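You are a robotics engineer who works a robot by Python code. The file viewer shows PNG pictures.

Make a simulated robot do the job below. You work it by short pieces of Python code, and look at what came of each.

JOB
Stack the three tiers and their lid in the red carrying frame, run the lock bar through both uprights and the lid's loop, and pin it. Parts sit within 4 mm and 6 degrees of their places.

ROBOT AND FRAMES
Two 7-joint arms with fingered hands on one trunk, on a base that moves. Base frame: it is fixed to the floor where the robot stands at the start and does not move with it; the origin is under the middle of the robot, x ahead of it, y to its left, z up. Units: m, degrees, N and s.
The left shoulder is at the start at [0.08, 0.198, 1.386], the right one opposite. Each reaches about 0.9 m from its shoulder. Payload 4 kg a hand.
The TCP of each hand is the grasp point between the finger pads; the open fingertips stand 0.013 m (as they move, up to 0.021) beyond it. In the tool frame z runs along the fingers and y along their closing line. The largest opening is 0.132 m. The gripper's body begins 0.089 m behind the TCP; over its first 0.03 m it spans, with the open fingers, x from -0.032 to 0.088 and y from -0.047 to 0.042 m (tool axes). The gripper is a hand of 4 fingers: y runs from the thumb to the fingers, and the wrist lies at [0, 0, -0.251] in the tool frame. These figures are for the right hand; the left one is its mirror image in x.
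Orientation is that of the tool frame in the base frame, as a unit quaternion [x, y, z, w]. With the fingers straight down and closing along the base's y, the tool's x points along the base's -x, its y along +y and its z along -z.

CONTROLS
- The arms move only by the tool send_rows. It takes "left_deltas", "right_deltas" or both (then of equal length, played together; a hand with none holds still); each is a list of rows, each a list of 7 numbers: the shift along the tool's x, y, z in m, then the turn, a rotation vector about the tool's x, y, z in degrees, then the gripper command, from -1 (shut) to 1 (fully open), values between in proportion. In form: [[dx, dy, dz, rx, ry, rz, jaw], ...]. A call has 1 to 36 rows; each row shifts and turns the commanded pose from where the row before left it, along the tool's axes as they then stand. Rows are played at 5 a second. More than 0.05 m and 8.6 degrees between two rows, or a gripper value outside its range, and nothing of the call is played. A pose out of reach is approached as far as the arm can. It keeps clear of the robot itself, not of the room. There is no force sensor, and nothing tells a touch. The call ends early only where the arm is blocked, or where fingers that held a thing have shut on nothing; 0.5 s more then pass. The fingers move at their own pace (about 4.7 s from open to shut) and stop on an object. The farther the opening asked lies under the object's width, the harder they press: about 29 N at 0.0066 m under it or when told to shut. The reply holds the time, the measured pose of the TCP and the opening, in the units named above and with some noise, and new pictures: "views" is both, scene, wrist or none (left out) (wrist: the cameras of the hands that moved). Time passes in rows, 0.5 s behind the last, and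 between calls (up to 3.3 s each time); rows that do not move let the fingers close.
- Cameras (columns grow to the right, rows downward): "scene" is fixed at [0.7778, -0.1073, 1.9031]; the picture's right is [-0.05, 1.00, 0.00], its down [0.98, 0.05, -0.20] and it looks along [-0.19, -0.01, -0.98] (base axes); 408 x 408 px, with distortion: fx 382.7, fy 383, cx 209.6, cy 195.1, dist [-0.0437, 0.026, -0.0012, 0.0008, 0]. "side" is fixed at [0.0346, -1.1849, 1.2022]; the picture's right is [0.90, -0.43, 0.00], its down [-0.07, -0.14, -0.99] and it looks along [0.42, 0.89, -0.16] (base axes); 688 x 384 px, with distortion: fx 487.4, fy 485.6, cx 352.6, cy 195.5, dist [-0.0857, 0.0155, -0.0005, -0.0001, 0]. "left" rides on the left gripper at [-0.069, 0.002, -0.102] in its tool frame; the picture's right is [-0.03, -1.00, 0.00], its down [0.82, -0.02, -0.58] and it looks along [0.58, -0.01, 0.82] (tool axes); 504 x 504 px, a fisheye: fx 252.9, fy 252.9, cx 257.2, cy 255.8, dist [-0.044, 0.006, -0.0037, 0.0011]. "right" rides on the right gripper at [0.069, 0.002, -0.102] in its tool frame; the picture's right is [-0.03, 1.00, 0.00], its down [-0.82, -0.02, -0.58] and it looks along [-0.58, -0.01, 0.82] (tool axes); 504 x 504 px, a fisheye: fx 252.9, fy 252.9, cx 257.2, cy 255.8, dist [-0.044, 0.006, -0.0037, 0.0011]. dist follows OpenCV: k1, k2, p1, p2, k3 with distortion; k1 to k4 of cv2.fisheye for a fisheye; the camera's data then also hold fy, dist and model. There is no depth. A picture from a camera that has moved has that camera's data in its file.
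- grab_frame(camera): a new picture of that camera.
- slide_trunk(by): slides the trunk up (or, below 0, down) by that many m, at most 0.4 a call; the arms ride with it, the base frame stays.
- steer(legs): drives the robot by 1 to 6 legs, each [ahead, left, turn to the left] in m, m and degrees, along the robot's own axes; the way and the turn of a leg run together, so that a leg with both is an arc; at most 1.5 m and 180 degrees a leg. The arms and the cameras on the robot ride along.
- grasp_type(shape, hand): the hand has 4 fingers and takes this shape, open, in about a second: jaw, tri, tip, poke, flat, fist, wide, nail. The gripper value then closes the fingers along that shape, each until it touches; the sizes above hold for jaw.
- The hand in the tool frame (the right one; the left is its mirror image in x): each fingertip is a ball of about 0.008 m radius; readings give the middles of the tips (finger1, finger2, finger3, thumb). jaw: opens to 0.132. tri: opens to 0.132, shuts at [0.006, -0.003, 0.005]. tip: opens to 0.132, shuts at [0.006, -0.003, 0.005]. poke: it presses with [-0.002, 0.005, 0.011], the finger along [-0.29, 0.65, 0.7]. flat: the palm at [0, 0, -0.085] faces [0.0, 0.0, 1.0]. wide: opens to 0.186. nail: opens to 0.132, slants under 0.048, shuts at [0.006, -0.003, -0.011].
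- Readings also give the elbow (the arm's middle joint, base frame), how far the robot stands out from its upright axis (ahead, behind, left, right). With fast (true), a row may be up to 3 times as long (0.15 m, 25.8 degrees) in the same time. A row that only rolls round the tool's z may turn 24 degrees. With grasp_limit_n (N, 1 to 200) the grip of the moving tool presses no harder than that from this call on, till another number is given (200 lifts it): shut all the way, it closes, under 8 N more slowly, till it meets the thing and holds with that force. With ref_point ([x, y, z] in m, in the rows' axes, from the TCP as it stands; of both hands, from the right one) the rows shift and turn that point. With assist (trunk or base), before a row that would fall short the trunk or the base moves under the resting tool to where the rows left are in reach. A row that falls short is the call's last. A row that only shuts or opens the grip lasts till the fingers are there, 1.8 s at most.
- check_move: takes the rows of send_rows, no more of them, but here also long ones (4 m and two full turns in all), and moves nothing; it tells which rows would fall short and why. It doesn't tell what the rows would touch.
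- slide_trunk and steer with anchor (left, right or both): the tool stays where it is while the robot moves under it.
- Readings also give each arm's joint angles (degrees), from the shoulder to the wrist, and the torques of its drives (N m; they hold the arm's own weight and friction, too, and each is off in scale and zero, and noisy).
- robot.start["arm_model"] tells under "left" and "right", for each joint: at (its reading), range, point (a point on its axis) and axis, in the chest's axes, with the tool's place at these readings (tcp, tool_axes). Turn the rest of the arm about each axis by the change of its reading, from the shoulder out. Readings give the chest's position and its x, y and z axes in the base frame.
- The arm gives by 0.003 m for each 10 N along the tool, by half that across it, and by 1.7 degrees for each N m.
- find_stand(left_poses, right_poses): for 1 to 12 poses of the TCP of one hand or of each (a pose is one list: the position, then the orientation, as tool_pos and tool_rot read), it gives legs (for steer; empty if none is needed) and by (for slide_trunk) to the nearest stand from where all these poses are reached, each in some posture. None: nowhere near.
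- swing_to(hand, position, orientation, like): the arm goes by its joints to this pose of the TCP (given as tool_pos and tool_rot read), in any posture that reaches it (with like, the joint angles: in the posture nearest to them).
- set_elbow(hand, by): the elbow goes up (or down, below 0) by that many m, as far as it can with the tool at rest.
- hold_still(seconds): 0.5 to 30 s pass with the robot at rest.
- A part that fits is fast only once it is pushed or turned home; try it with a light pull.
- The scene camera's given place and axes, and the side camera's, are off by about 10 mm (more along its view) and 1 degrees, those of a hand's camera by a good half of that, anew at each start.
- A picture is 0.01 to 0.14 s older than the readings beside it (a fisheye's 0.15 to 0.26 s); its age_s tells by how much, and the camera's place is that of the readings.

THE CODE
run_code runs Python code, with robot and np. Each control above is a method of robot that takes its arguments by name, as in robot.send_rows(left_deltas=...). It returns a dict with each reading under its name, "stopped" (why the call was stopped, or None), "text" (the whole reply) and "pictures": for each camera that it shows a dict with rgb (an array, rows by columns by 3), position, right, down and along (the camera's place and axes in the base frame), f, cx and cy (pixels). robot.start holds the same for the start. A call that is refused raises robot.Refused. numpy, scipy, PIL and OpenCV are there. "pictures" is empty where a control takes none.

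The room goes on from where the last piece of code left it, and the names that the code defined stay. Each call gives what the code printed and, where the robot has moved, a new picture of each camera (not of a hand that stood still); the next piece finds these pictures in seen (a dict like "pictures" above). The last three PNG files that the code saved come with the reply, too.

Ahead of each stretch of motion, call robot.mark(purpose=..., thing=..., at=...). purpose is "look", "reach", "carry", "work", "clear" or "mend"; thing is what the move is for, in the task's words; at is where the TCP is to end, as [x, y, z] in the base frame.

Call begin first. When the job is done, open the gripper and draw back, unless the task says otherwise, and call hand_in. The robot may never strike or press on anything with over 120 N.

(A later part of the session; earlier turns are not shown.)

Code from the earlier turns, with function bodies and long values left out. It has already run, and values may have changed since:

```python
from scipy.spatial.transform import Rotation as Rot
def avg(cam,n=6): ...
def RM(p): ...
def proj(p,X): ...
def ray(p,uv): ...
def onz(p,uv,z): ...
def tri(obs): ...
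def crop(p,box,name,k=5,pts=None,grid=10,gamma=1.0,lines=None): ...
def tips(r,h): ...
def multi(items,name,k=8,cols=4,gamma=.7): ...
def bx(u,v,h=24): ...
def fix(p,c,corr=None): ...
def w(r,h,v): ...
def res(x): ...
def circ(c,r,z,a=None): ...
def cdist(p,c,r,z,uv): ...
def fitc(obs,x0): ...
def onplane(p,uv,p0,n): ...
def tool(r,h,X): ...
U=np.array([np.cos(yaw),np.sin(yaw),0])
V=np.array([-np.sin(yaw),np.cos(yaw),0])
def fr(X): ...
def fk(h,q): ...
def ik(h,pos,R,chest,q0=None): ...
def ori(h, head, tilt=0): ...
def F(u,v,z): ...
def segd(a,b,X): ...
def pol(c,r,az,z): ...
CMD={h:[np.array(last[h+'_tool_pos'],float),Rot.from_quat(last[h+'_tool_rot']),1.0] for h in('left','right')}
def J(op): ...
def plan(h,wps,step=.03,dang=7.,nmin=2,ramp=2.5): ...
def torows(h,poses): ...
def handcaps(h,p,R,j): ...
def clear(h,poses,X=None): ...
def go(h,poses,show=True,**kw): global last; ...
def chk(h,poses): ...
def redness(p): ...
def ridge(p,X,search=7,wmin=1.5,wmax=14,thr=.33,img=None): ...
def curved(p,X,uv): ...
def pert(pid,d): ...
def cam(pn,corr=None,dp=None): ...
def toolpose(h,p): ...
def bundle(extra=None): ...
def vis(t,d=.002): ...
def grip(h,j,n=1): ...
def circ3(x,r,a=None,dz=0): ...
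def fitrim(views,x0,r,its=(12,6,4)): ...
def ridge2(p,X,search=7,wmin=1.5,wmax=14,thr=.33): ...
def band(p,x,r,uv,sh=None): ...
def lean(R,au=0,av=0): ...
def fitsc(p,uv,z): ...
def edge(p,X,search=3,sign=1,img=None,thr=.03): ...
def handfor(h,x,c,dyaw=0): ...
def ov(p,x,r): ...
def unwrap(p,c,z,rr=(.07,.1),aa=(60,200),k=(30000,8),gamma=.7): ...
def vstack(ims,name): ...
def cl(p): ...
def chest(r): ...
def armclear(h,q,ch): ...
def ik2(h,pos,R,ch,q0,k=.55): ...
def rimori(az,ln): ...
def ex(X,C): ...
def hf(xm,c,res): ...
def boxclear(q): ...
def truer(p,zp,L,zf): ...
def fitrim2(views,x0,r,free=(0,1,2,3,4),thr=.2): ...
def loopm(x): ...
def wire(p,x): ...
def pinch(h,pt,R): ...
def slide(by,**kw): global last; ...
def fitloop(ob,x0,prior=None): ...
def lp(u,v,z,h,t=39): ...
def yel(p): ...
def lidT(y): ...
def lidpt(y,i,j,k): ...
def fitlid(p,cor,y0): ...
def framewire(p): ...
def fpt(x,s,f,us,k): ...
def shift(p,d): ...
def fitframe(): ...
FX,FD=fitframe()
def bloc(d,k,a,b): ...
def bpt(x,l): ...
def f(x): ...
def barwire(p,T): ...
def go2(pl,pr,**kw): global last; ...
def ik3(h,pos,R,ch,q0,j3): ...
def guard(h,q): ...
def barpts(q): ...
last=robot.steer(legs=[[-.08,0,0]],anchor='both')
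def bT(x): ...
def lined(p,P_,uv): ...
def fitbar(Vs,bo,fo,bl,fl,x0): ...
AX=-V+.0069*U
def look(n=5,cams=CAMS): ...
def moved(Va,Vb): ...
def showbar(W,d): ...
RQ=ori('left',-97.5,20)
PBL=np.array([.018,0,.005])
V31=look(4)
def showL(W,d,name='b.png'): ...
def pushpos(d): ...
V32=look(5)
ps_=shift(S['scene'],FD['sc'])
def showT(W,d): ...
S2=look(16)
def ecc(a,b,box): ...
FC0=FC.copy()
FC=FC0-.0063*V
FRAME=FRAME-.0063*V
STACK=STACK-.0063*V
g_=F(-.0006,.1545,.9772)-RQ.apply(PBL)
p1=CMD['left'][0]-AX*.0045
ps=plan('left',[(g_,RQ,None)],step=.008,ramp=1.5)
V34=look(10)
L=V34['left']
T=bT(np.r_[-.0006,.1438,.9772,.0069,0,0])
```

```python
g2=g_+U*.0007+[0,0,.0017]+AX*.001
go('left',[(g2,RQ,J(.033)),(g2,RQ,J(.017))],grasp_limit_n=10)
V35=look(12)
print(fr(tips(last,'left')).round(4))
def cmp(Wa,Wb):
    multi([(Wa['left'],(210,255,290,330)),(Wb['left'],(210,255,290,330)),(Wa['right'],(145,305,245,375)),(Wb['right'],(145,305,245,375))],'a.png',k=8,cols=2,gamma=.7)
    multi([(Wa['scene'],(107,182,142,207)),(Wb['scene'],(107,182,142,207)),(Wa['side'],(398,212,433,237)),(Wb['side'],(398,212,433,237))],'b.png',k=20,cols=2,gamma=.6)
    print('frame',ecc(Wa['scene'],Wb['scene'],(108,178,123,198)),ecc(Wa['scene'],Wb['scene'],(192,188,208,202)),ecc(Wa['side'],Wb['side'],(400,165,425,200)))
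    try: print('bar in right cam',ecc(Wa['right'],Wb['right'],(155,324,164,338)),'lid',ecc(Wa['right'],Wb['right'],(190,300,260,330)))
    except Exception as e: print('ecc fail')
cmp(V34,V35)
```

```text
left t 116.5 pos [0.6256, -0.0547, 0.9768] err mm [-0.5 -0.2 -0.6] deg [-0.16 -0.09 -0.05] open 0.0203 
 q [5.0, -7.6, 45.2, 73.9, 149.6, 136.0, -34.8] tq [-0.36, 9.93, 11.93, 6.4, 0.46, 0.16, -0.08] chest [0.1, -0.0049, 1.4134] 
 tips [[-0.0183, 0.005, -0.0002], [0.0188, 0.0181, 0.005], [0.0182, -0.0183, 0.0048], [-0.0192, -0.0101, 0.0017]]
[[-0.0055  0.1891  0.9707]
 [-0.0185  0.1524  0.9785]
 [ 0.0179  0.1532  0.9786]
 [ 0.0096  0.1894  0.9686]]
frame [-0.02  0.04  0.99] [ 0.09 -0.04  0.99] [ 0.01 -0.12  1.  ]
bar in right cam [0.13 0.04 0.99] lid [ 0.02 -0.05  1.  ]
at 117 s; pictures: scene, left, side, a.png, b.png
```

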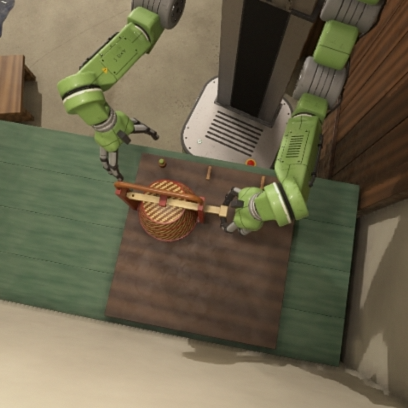

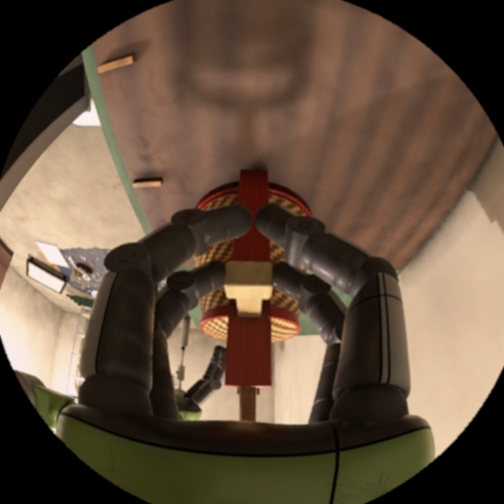

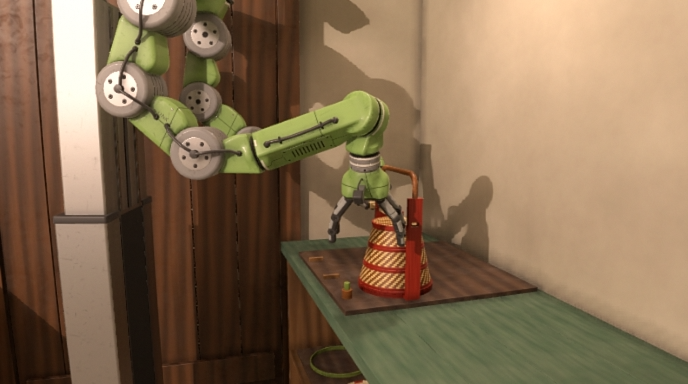

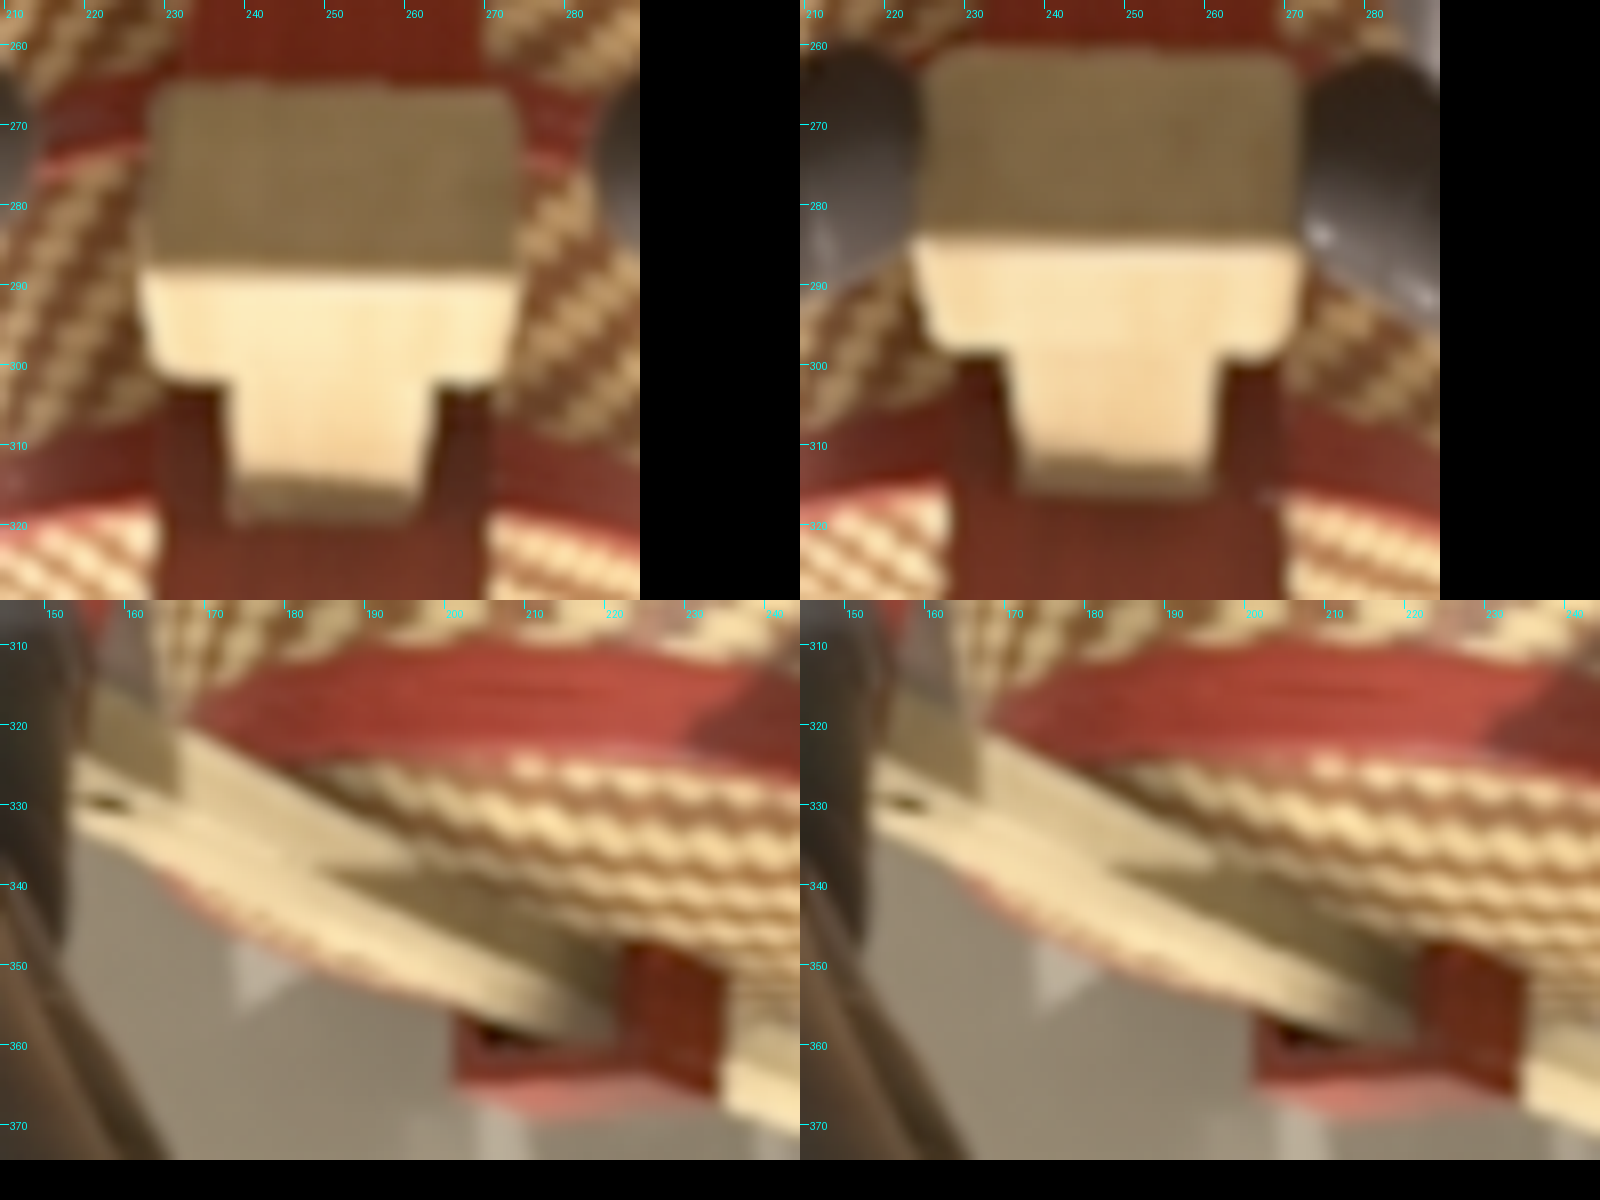

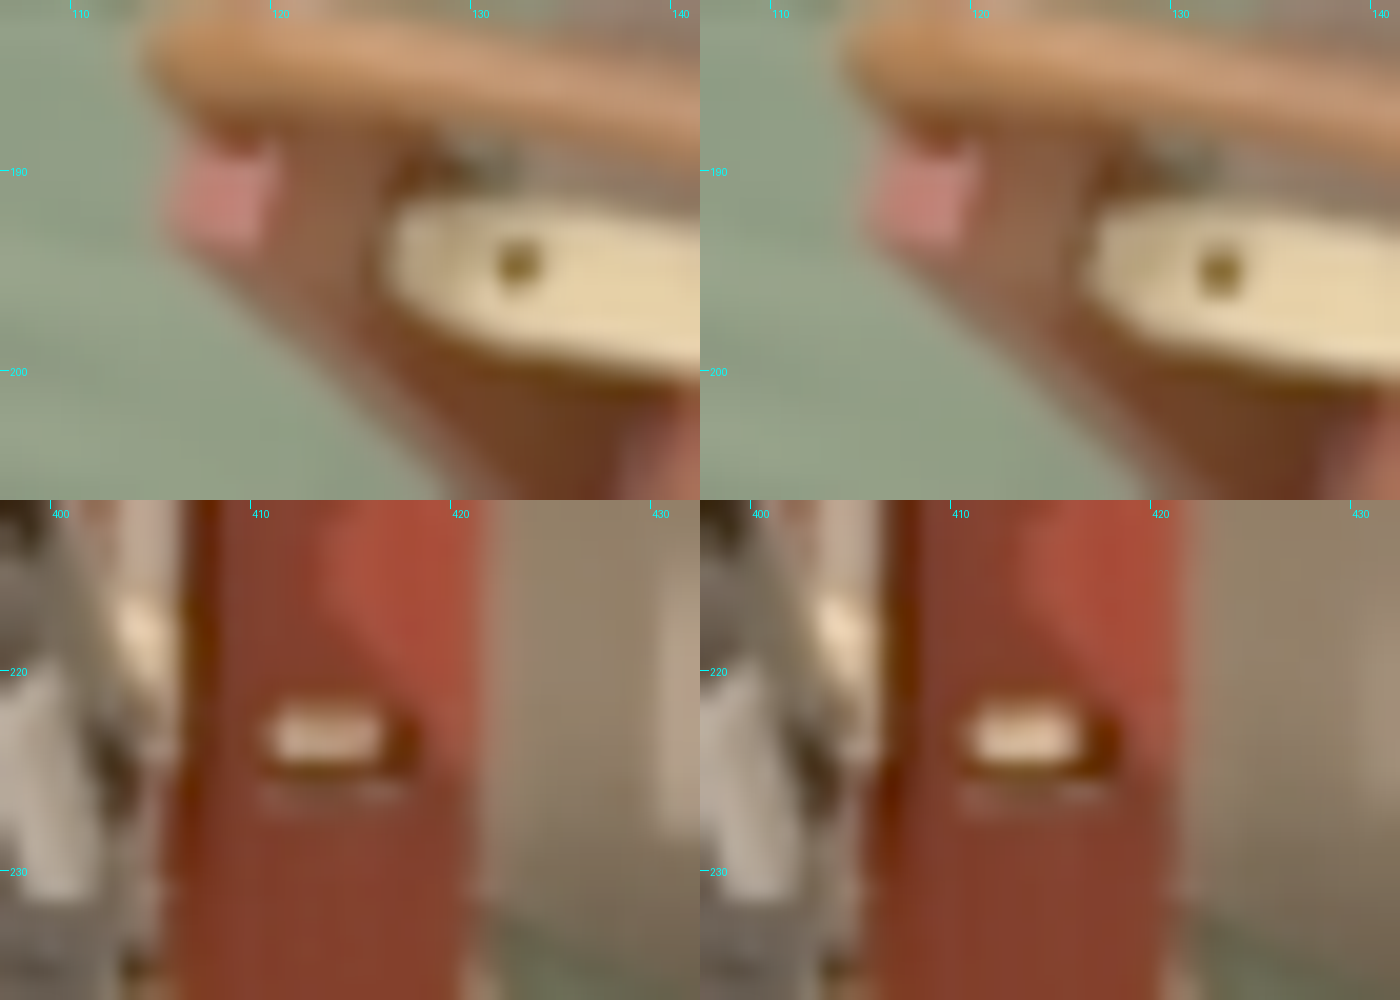

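```python
def rock(h,c,rv,dp=(0,0,0),jaw=None):
    p,R,j=CMD[h]; Q=Rot.from_rotvec(np.radians(rv)); return (c+Q.apply(p-c)+np.array(dp),Q*R,j if jaw is None else jaw)
a_=rock('left',F(0,.103,.9731),-1.0*U,-AX*.0015+U*.0007)
robot.mark(purpose='mend',thing='lock bar',at=list(map(float,a_[0])))
go('left',plan('left',[a_],nmin=2))
V36=look(12); cmp(V35,V36)
```

```text
left t 117.2 pos [0.6267, -0.0532, 0.9759] err mm [-0.3 -0.1 -0.3] deg [ 0.1   0.06 -0.1 ] open 0.0203 
 q [5.8, -7.4, 44.7, 74.0, 150.9, 135.5, -35.1] tq [-0.13, 9.71, 11.9, 6.56, 0.46, 0.07, -0.13] chest [0.0999, -0.0049, 1.4134] 
 tips [[-0.018, 0.006, 0.0004], [0.0188, 0.0181, 0.005], [0.0182, -0.0183, 0.0048], [-0.0194, -0.0084, 0.0008]]
frame [-0.01  0.05  0.99] [ 0.05 -0.05  0.99] [-0.08 -0.09  0.99]
bar in right cam [0.5  0.25 0.99] lid [ 0.01 -0.08  1.  ]
at 117 s; pictures: scene, side, a.png, b.png
```

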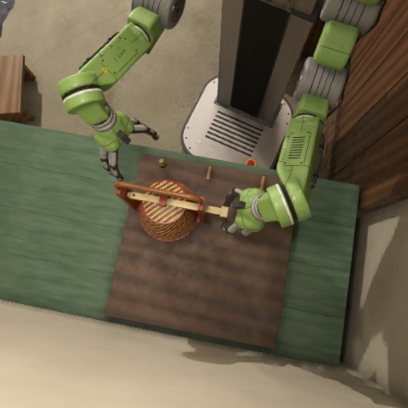

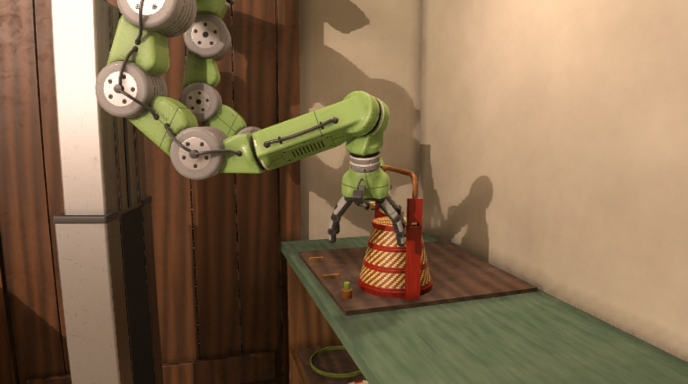

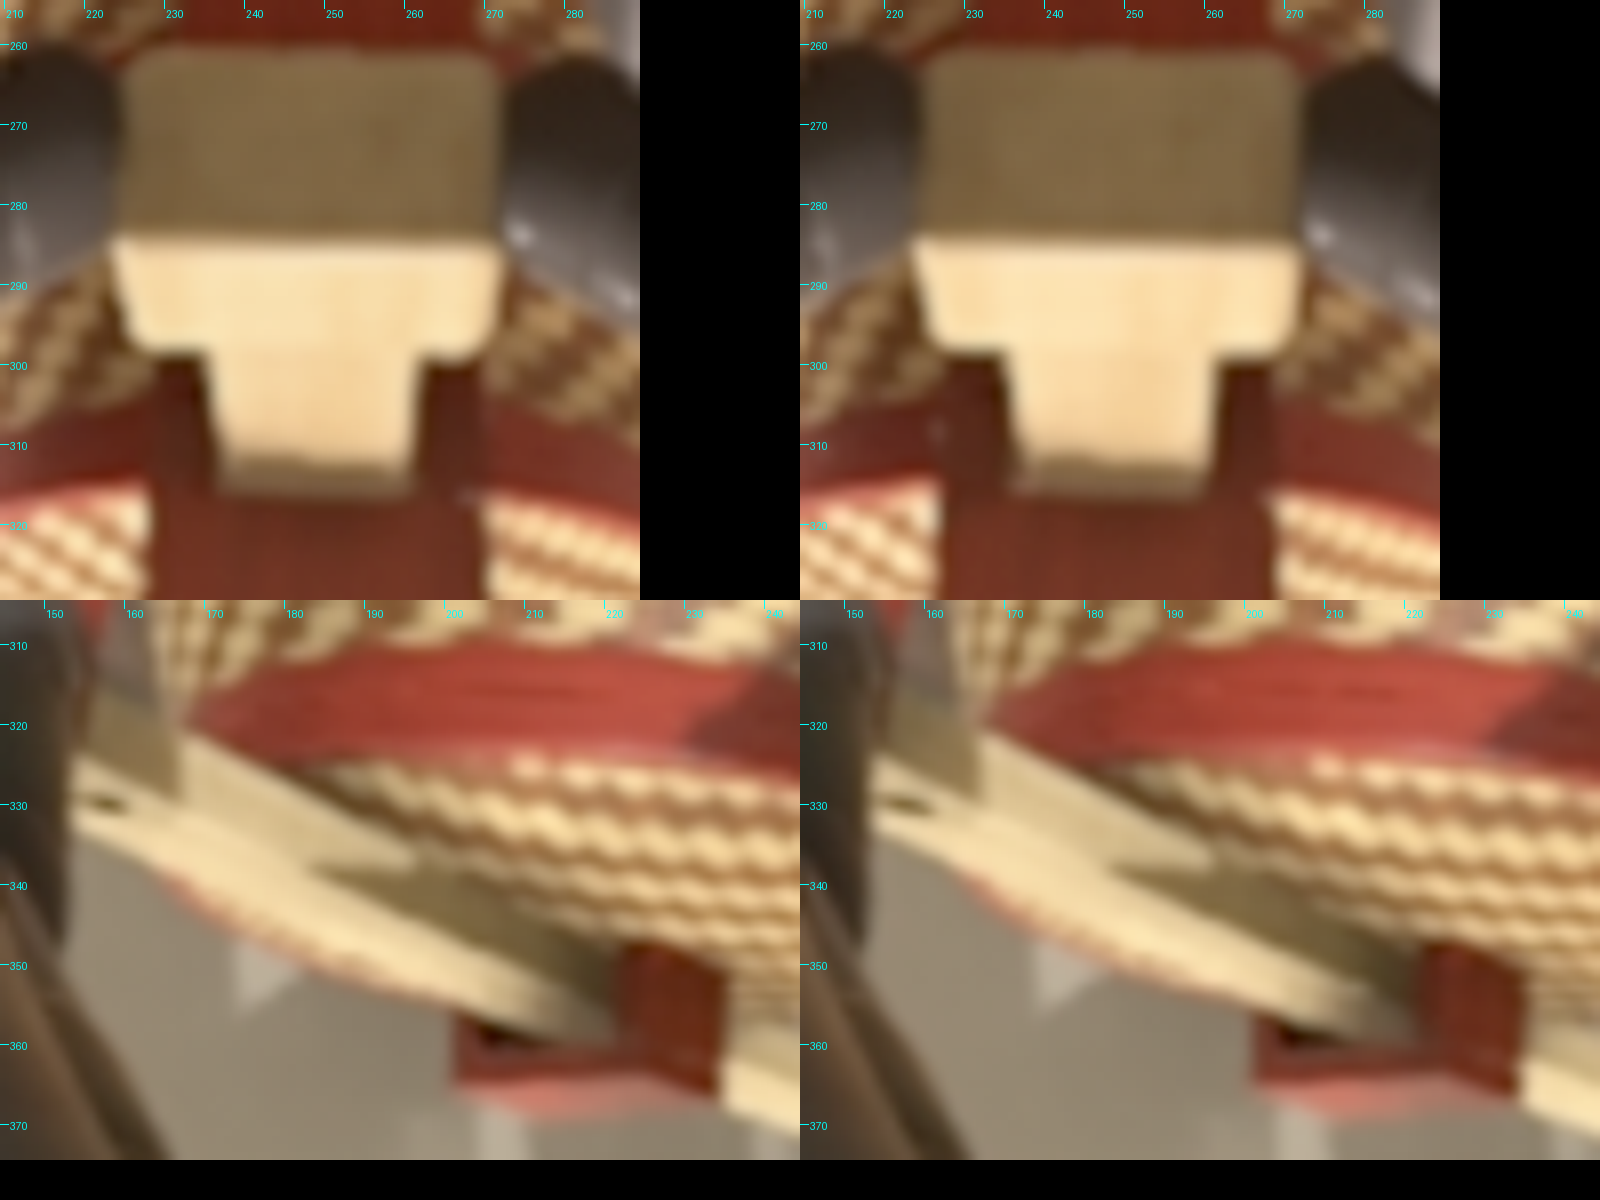

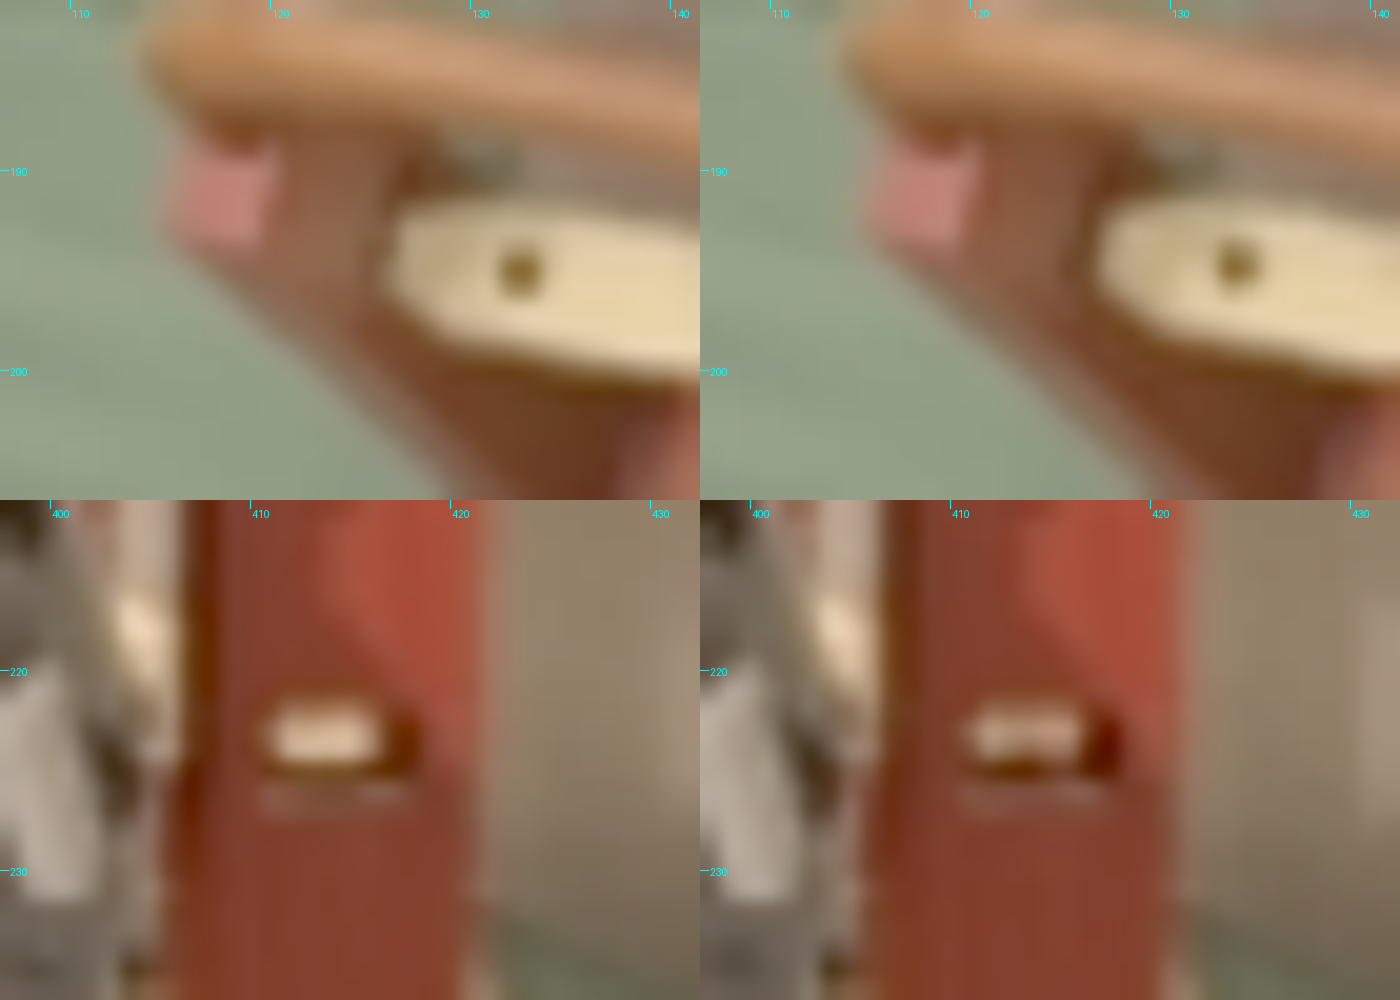

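```python
a_=rock('left',F(0,.103,.9731),-.8*U,U*.0003)
go('left',plan('left',[a_],nmin=2))
V37=look(12); cmp(V36,V37)
```

```text
left t 118.1 pos [0.6261, -0.0521, 0.9756] err mm [-1.2  1.   0.4] deg [ 0.06 -0.15 -0.07] open 0.0203 
 q [6.2, -7.5, 44.3, 74.3, 152.0, 135.0, -35.0] tq [-0.02, 9.37, 12.05, 6.37, 0.33, 0.21, -0.13] chest [0.0999, -0.0048, 1.4134] 
 tips [[-0.018, 0.006, 0.0004], [0.0188, 0.0181, 0.005], [0.0182, -0.0183, 0.0048], [-0.0194, -0.0084, 0.0008]]
frame [0.02 0.08 0.99] [0.08 0.02 0.99] [-0.06 -0.08  1.  ]
bar in right cam [-0.01  3.44  0.95] lid [-0.04 -0.15  1.  ]
at 118 s; pictures: scene, side, a.png, b.png
```

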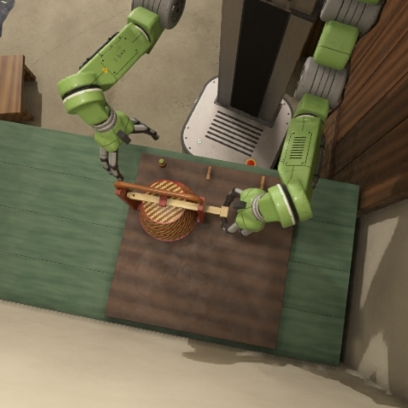

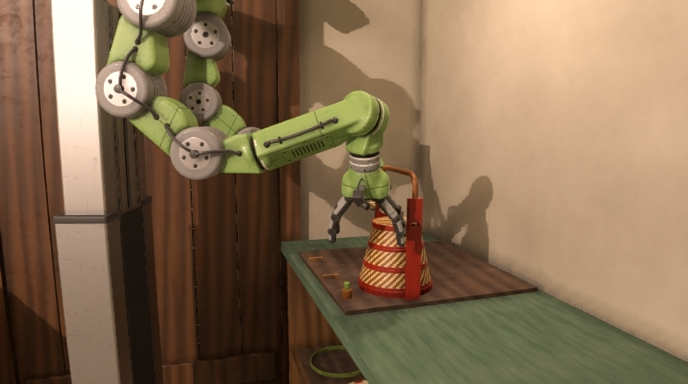

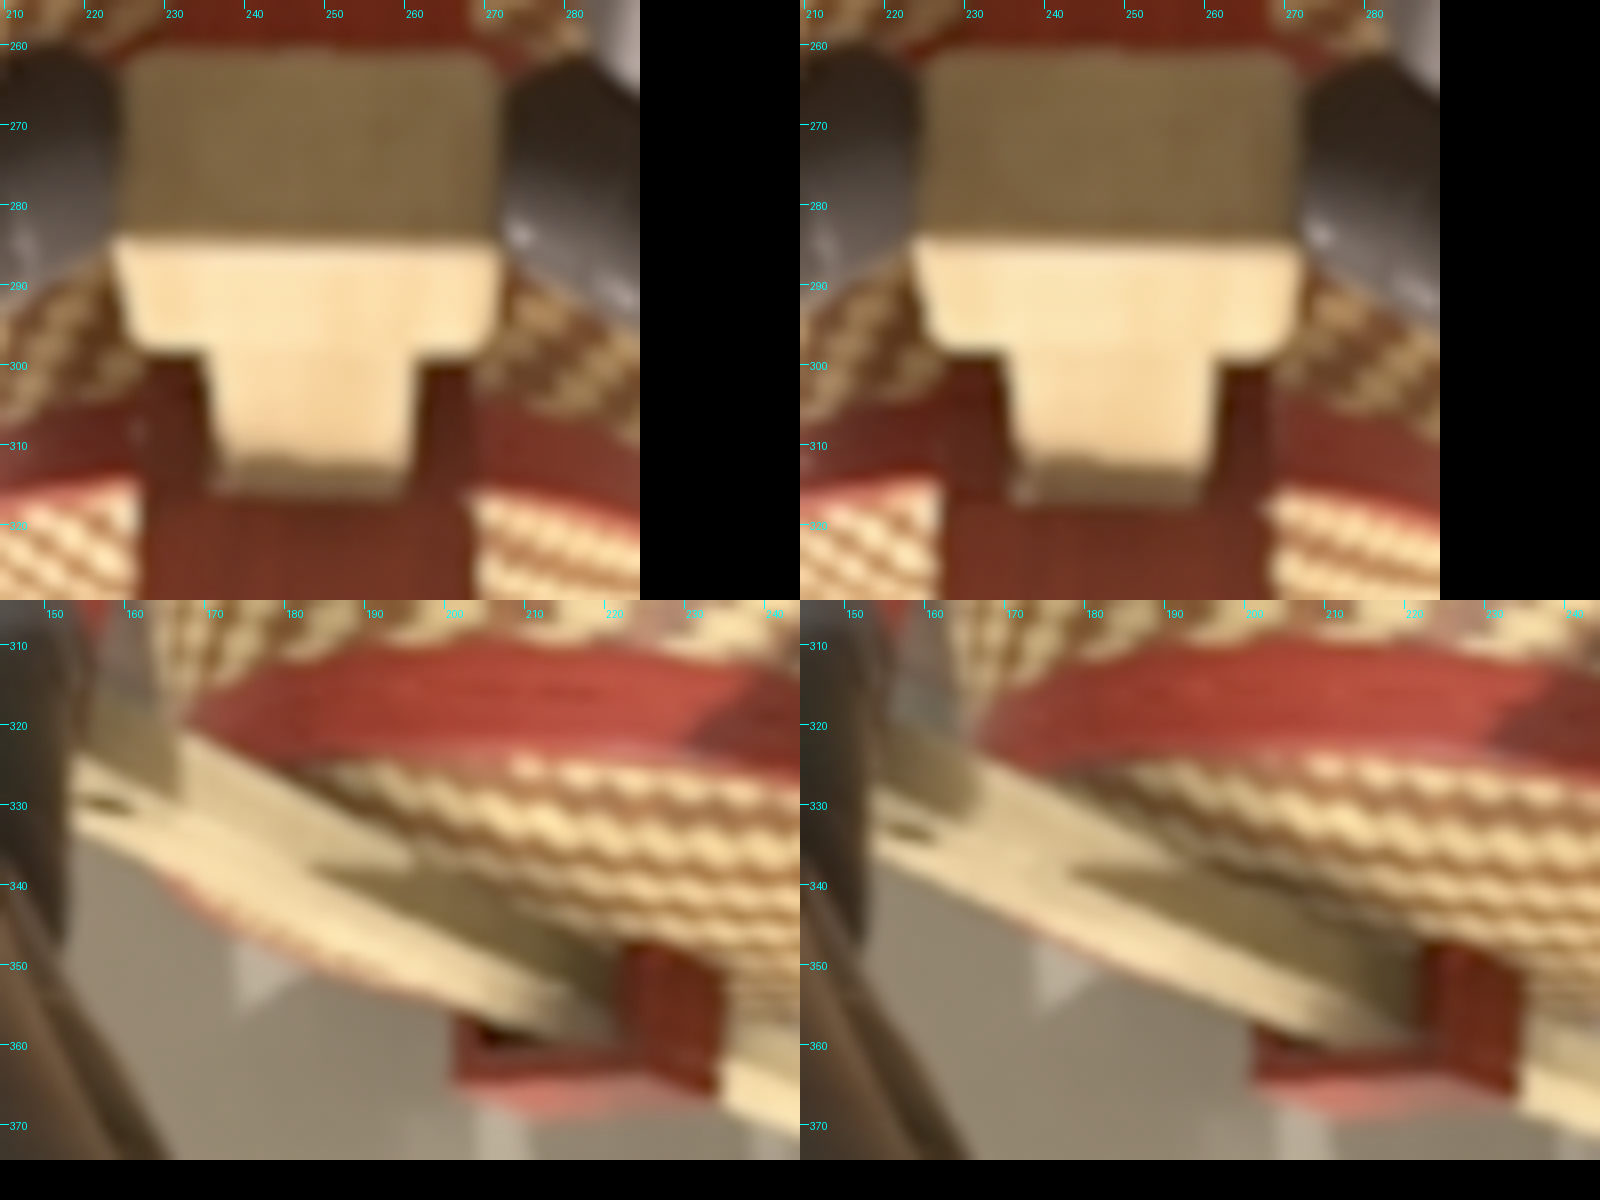

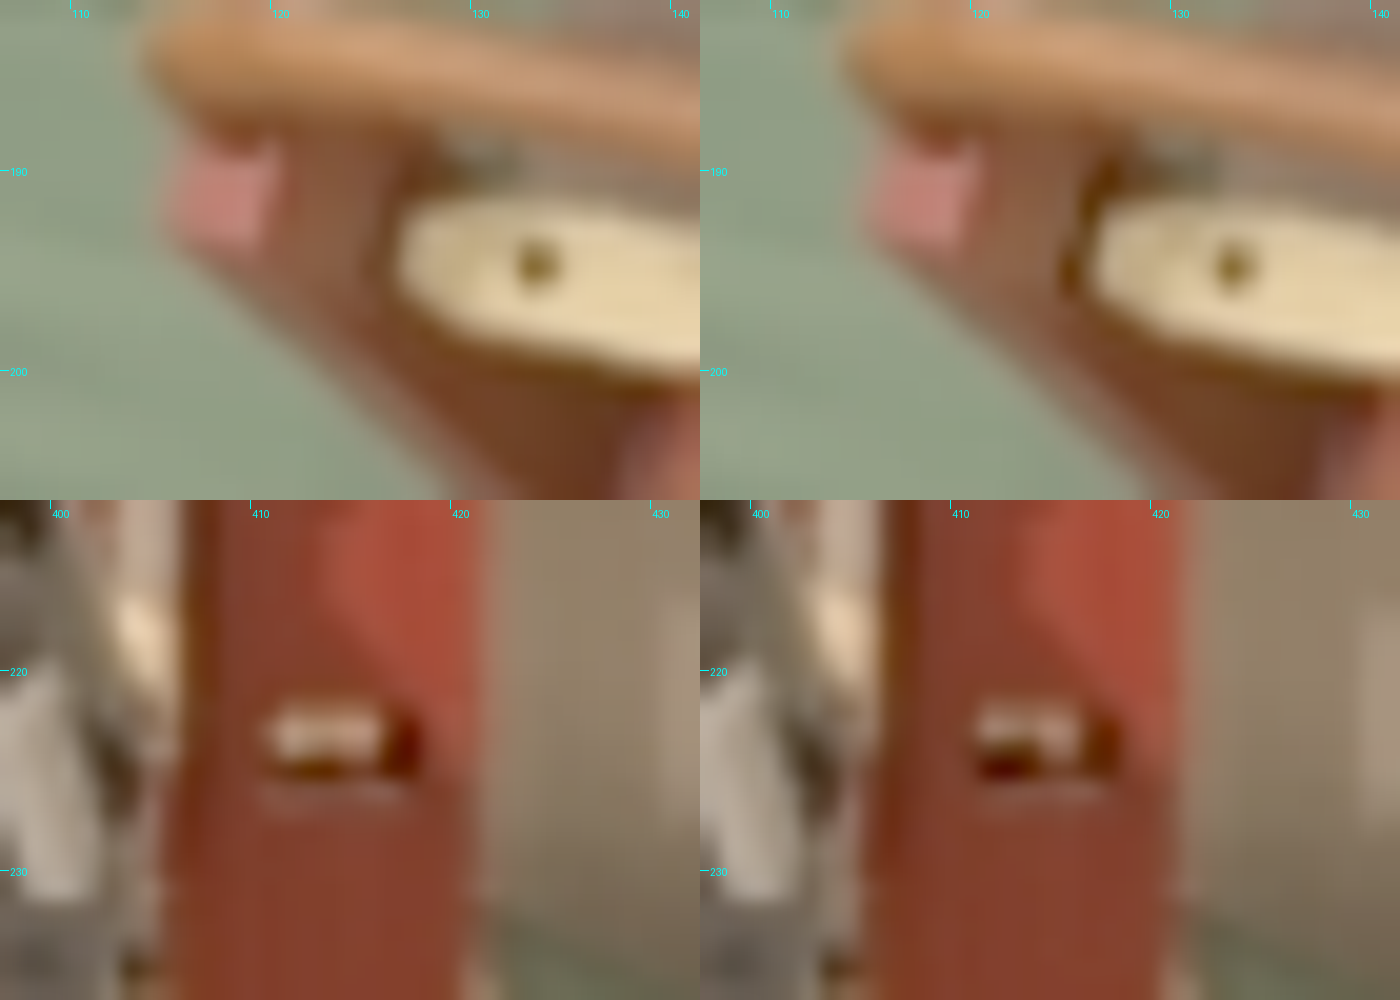

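```python
pE=CMD['left'][0]+AX*.042
robot.mark(purpose='work',thing='lock bar',at=list(map(float,pE)))
go('left',plan('left',[(CMD['left'][0]+AX*.009+[0,0,.00005],None,None)],step=.0025,ramp=1.5))
V38=look(12); cmp(V37,V38)
```

```text
left t 119.4 pos [0.6262, -0.0616, 0.9744] err mm [ 0.   0.4 -0.9] deg [ 0.06 -0.15 -0.07] open 0.0203 
 q [4.9, -6.9, 43.7, 74.2, 152.4, 134.2, -33.3] tq [-0.59, 10.44, 11.83, 6.42, 0.59, 0.09, -0.06] chest [0.0999, -0.0049, 1.4134] 
 tips [[-0.018, 0.006, 0.0004], [0.0188, 0.0181, 0.005], [0.0182, -0.0183, 0.0048], [-0.0194, -0.0084, 0.0008]]
frame [-0.01  0.06  0.99] [ 0.01 -0.07  0.99] [0.15 0.1  0.96]
bar in right cam [ 0.17 -1.08  0.92] lid [0.14 0.05 1.  ]
at 119 s; pictures: scene, left, side, a.png, b.png
```

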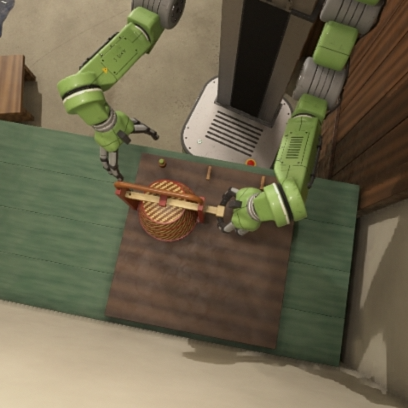

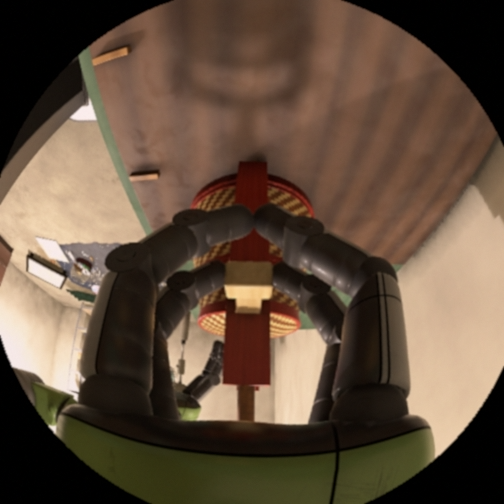

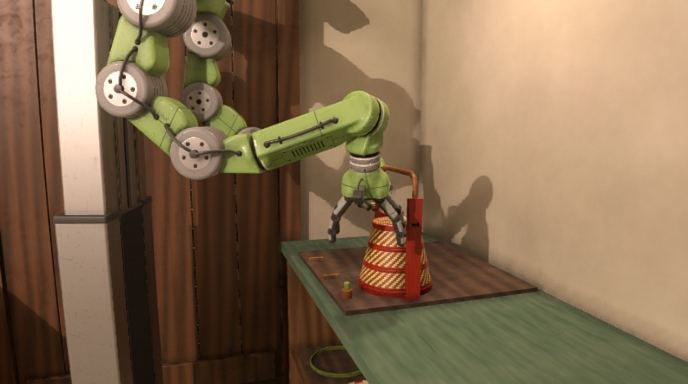

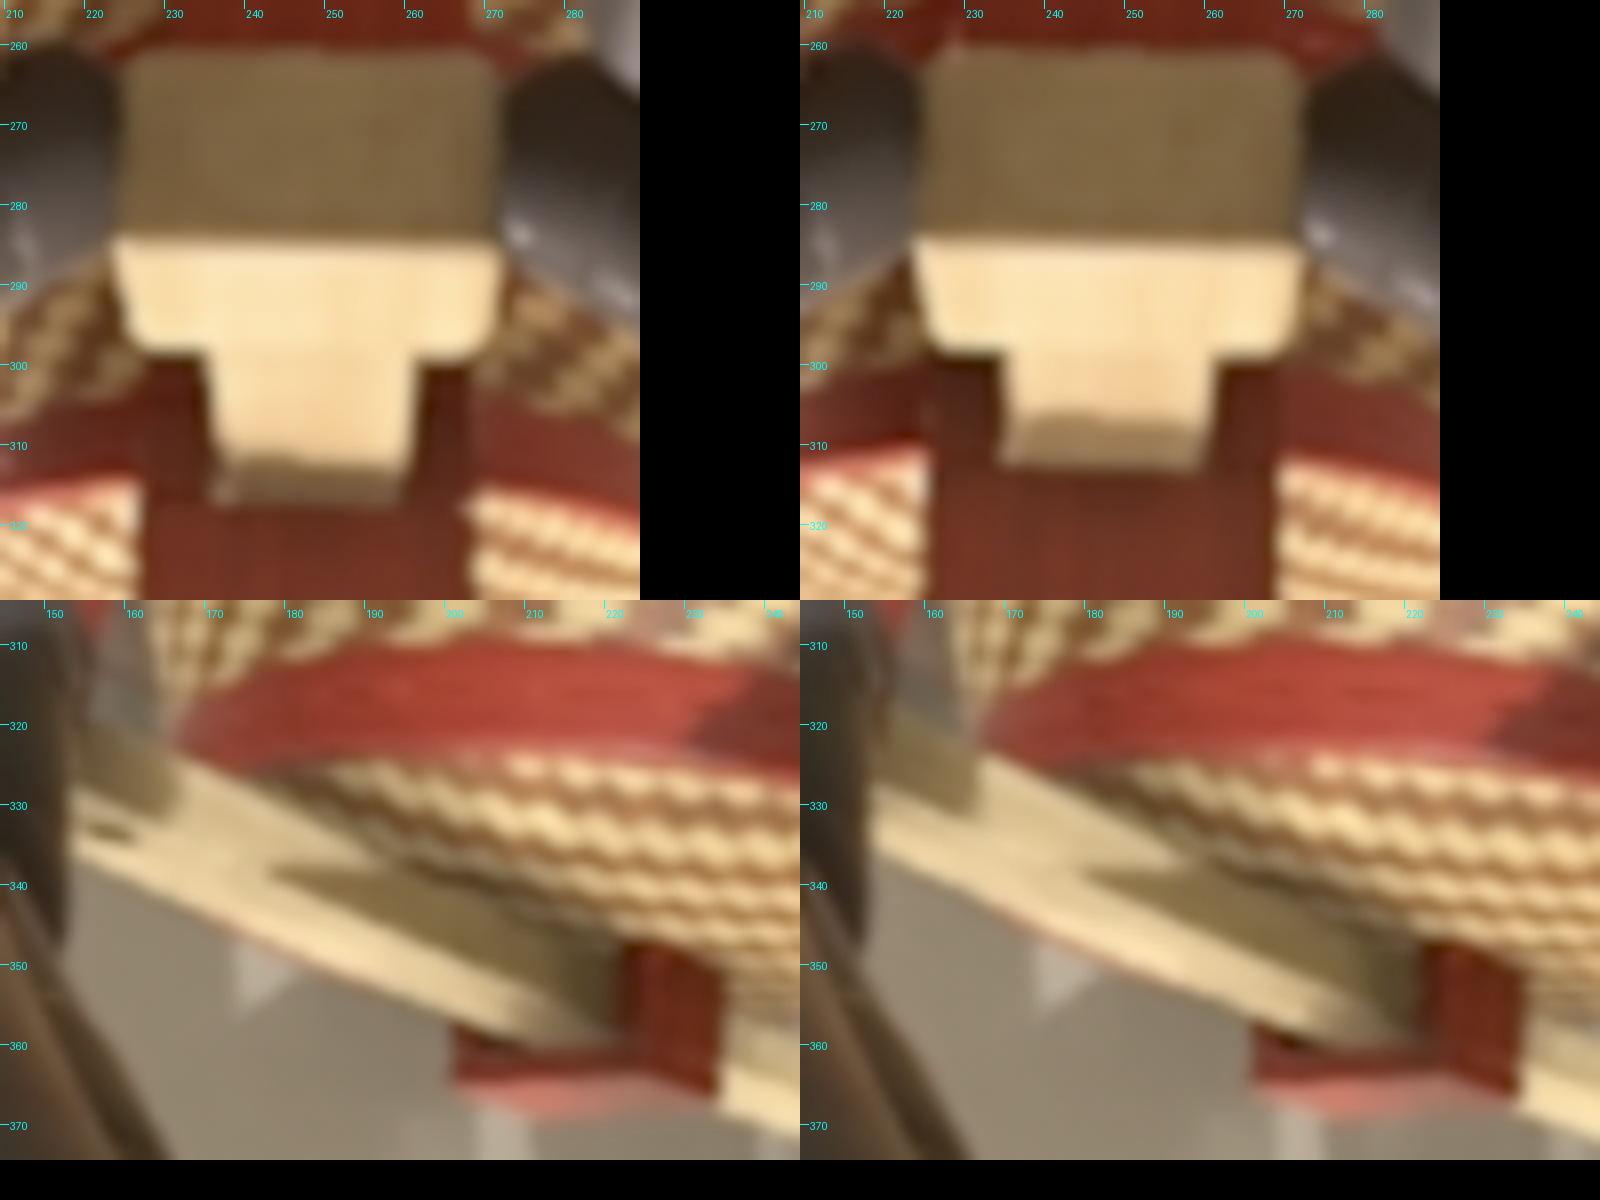

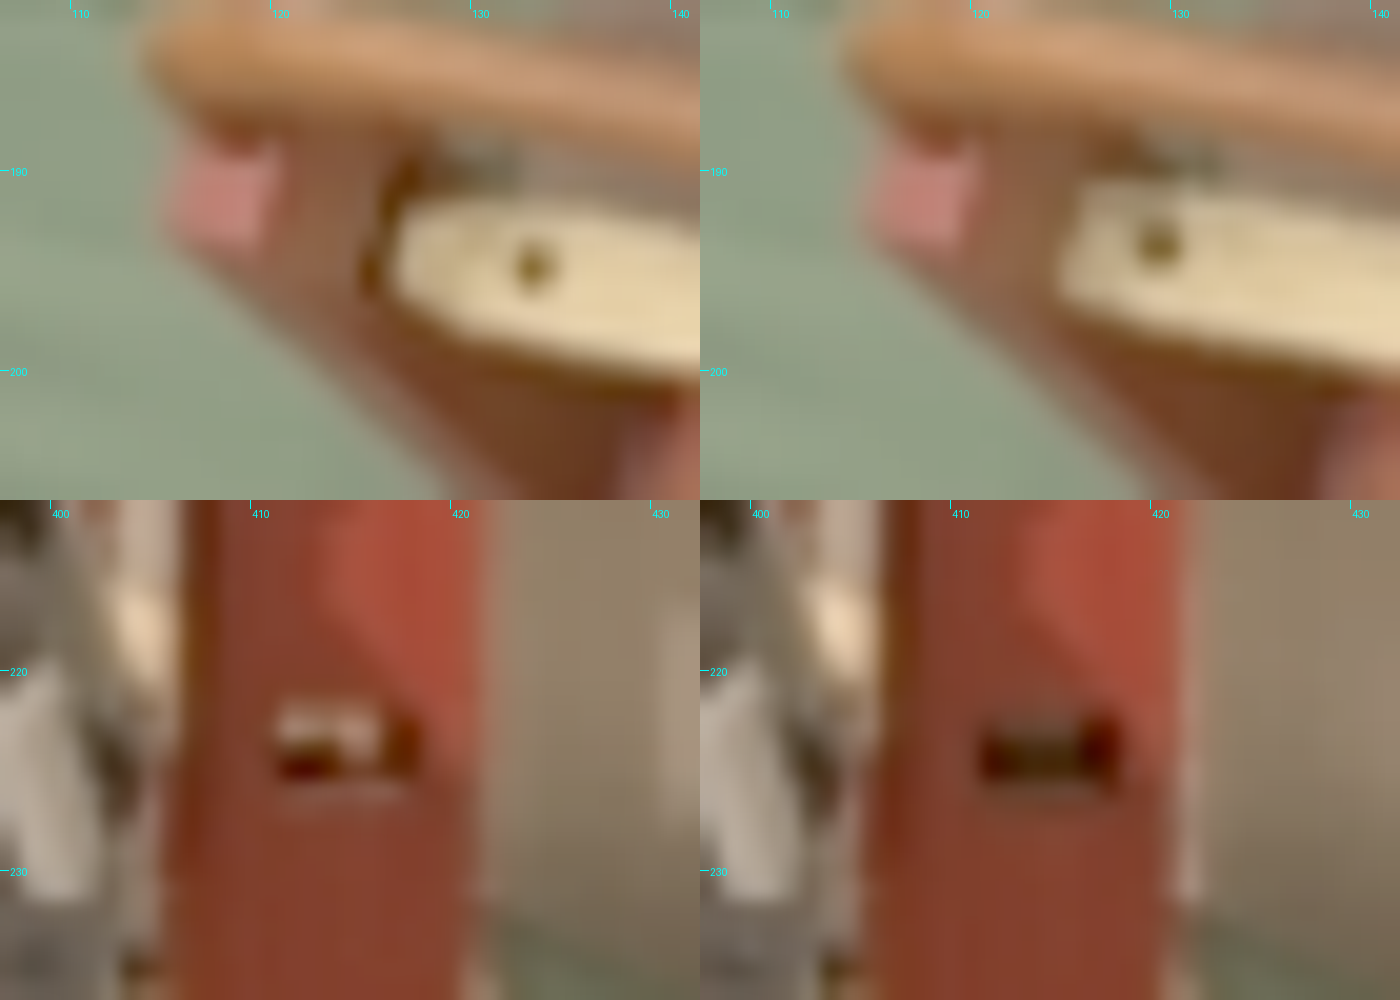

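```python
c_=CMD['left'][0]+CMD['left'][1].apply(PBL)
a_=rock('left',c_,.7*U,AX*.0315+np.array([0,0,.0009])-U*.0003)
print(clear('left',[a_]))
go('left',plan('left',[a_],step=.006,ramp=2))
V39=look(12)
def cmp2(Wa,Wb):
    multi([(Wb['left'],(200,250,300,325)),(Wb['scene'],(105,178,225,222)),(Wb['side'],(390,200,440,245)),(Wb['right'],(145,305,295,390))],'a.png',k=7,cols=2,gamma=.7)
    print('frame',ecc(Wa['scene'],Wb['scene'],(108,176,123,188)),ecc(Wa['scene'],Wb['scene'],(150,230,190,246)),ecc(Wa['side'],Wb['side'],(400,280,436,302)),ecc(Wa['right'],Wb['right'],(190,300,260,330)))
cmp2(V38,V39)
L=V39['left']
multi([(V39['scene'],(190,190,225,222)),(V39['scene'],(105,178,140,210))],'b.png',k=20,cols=2,gamma=.7)
```

```text
[0.001]
left t 121.0 pos [0.6213, -0.0951, 0.9764] err mm [-0.5 -1.9 -0. ] deg [ 0.1  -0.04 -0.17] open 0.0203 
 q [0.2, -4.8, 42.4, 73.8, 152.5, 132.4, -27.8] tq [-0.34, 10.0, 11.96, 6.57, 0.59, 0.04, -0.04] chest [0.1, -0.0051, 1.4134] 
 tips [[-0.018, 0.006, 0.0004], [0.0188, 0.0181, 0.005], [0.0182, -0.0183, 0.0048], [-0.0194, -0.0084, 0.0008]]
frame [-0.   -0.2   0.98] [-0.03  0.03  0.99] [ 0.11 -0.06  0.99] [0.17 0.17 1.  ]
at 121 s; pictures: scene, left, side, b.png
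```

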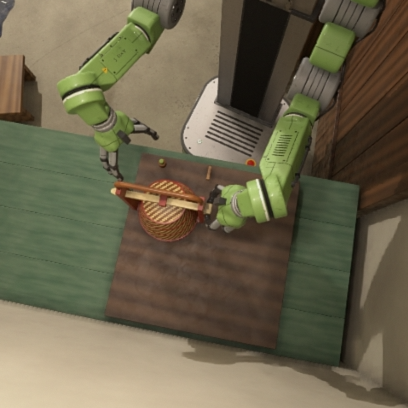

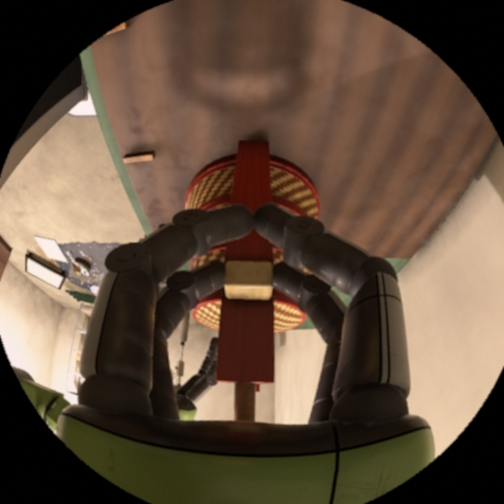

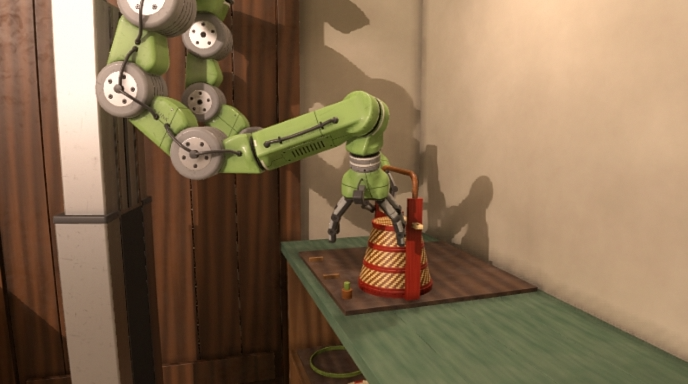

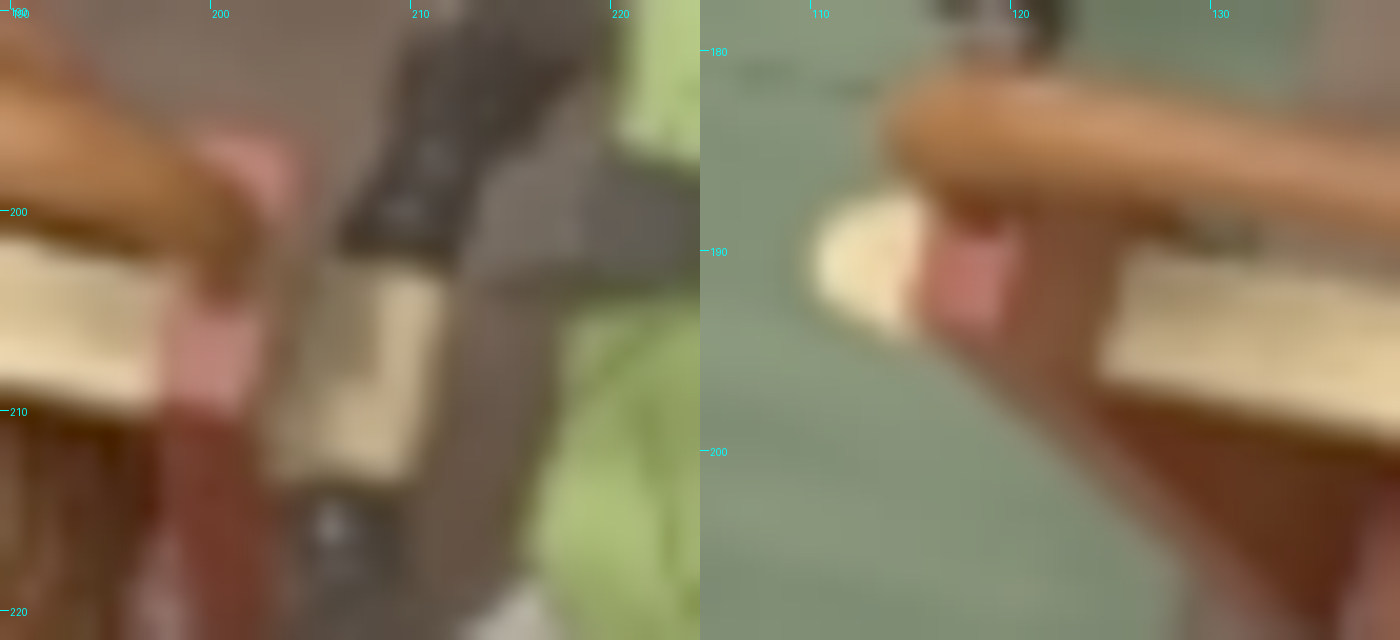

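```python
print([(round(segd(a,b,FRAME)-r_,4),r_) for a,b,r_ in handcaps('left',*CMD['left'])])
go('left',plan('left',[(CMD['left'][0]+AX*.0024,None,None)],nmin=2))
V40=look(12); cmp2(V39,V40)
multi([(V40['scene'],(190,190,225,222)),(V40['scene'],(105,178,140,210))],'b.png',k=20,cols=2,gamma=.7)
```

```text
[(np.float64(0.001), 0.0095), (np.float64(0.022), 0.011), (np.float64(0.0482), 0.013), (np.float64(0.0011), 0.0095), (np.float64(0.0228), 0.011), (np.float64(0.0489), 0.013), (np.float64(0.0346), 0.0095), (np.float64(0.0538), 0.011), (np.float64(0.0773), 0.013), (np.float64(0.0348), 0.0095), (np.float64(0.0542), 0.011), (np.float64(0.0777), 0.013), (np.float64(0.0423), 0.03), (np.float64(0.1048), 0.036), (np.float64(0.1417), 0.048), (np.float64(0.0998), 0.006), (np.float64(0.1221), 0.016), (np.float64(0.0325), 0.011)]
left t 121.6 pos [0.6213, -0.0947, 0.9758] err mm [-0.2  0.8 -0.6] deg [ 0.02 -0.11 -0.15] open 0.0203 
 q [0.0, -4.7, 42.3, 73.8, 152.6, 132.3, -27.6] tq [-1.48, 11.3, 12.29, 6.43, 1.04, 0.38, -0.05] chest [0.1, -0.0046, 1.4134] 
 tips [[-0.018, 0.006, 0.0004], [0.0188, 0.0181, 0.005], [0.0182, -0.0183, 0.0048], [-0.0194, -0.0084, 0.0008]]
frame [ 0.05 -0.14  0.98] [-0.02  0.02  0.99] [ 0.1  -0.05  0.99] [-0.08 -0.17  1.  ]
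at 122 s; pictures: scene, side, b.png
```

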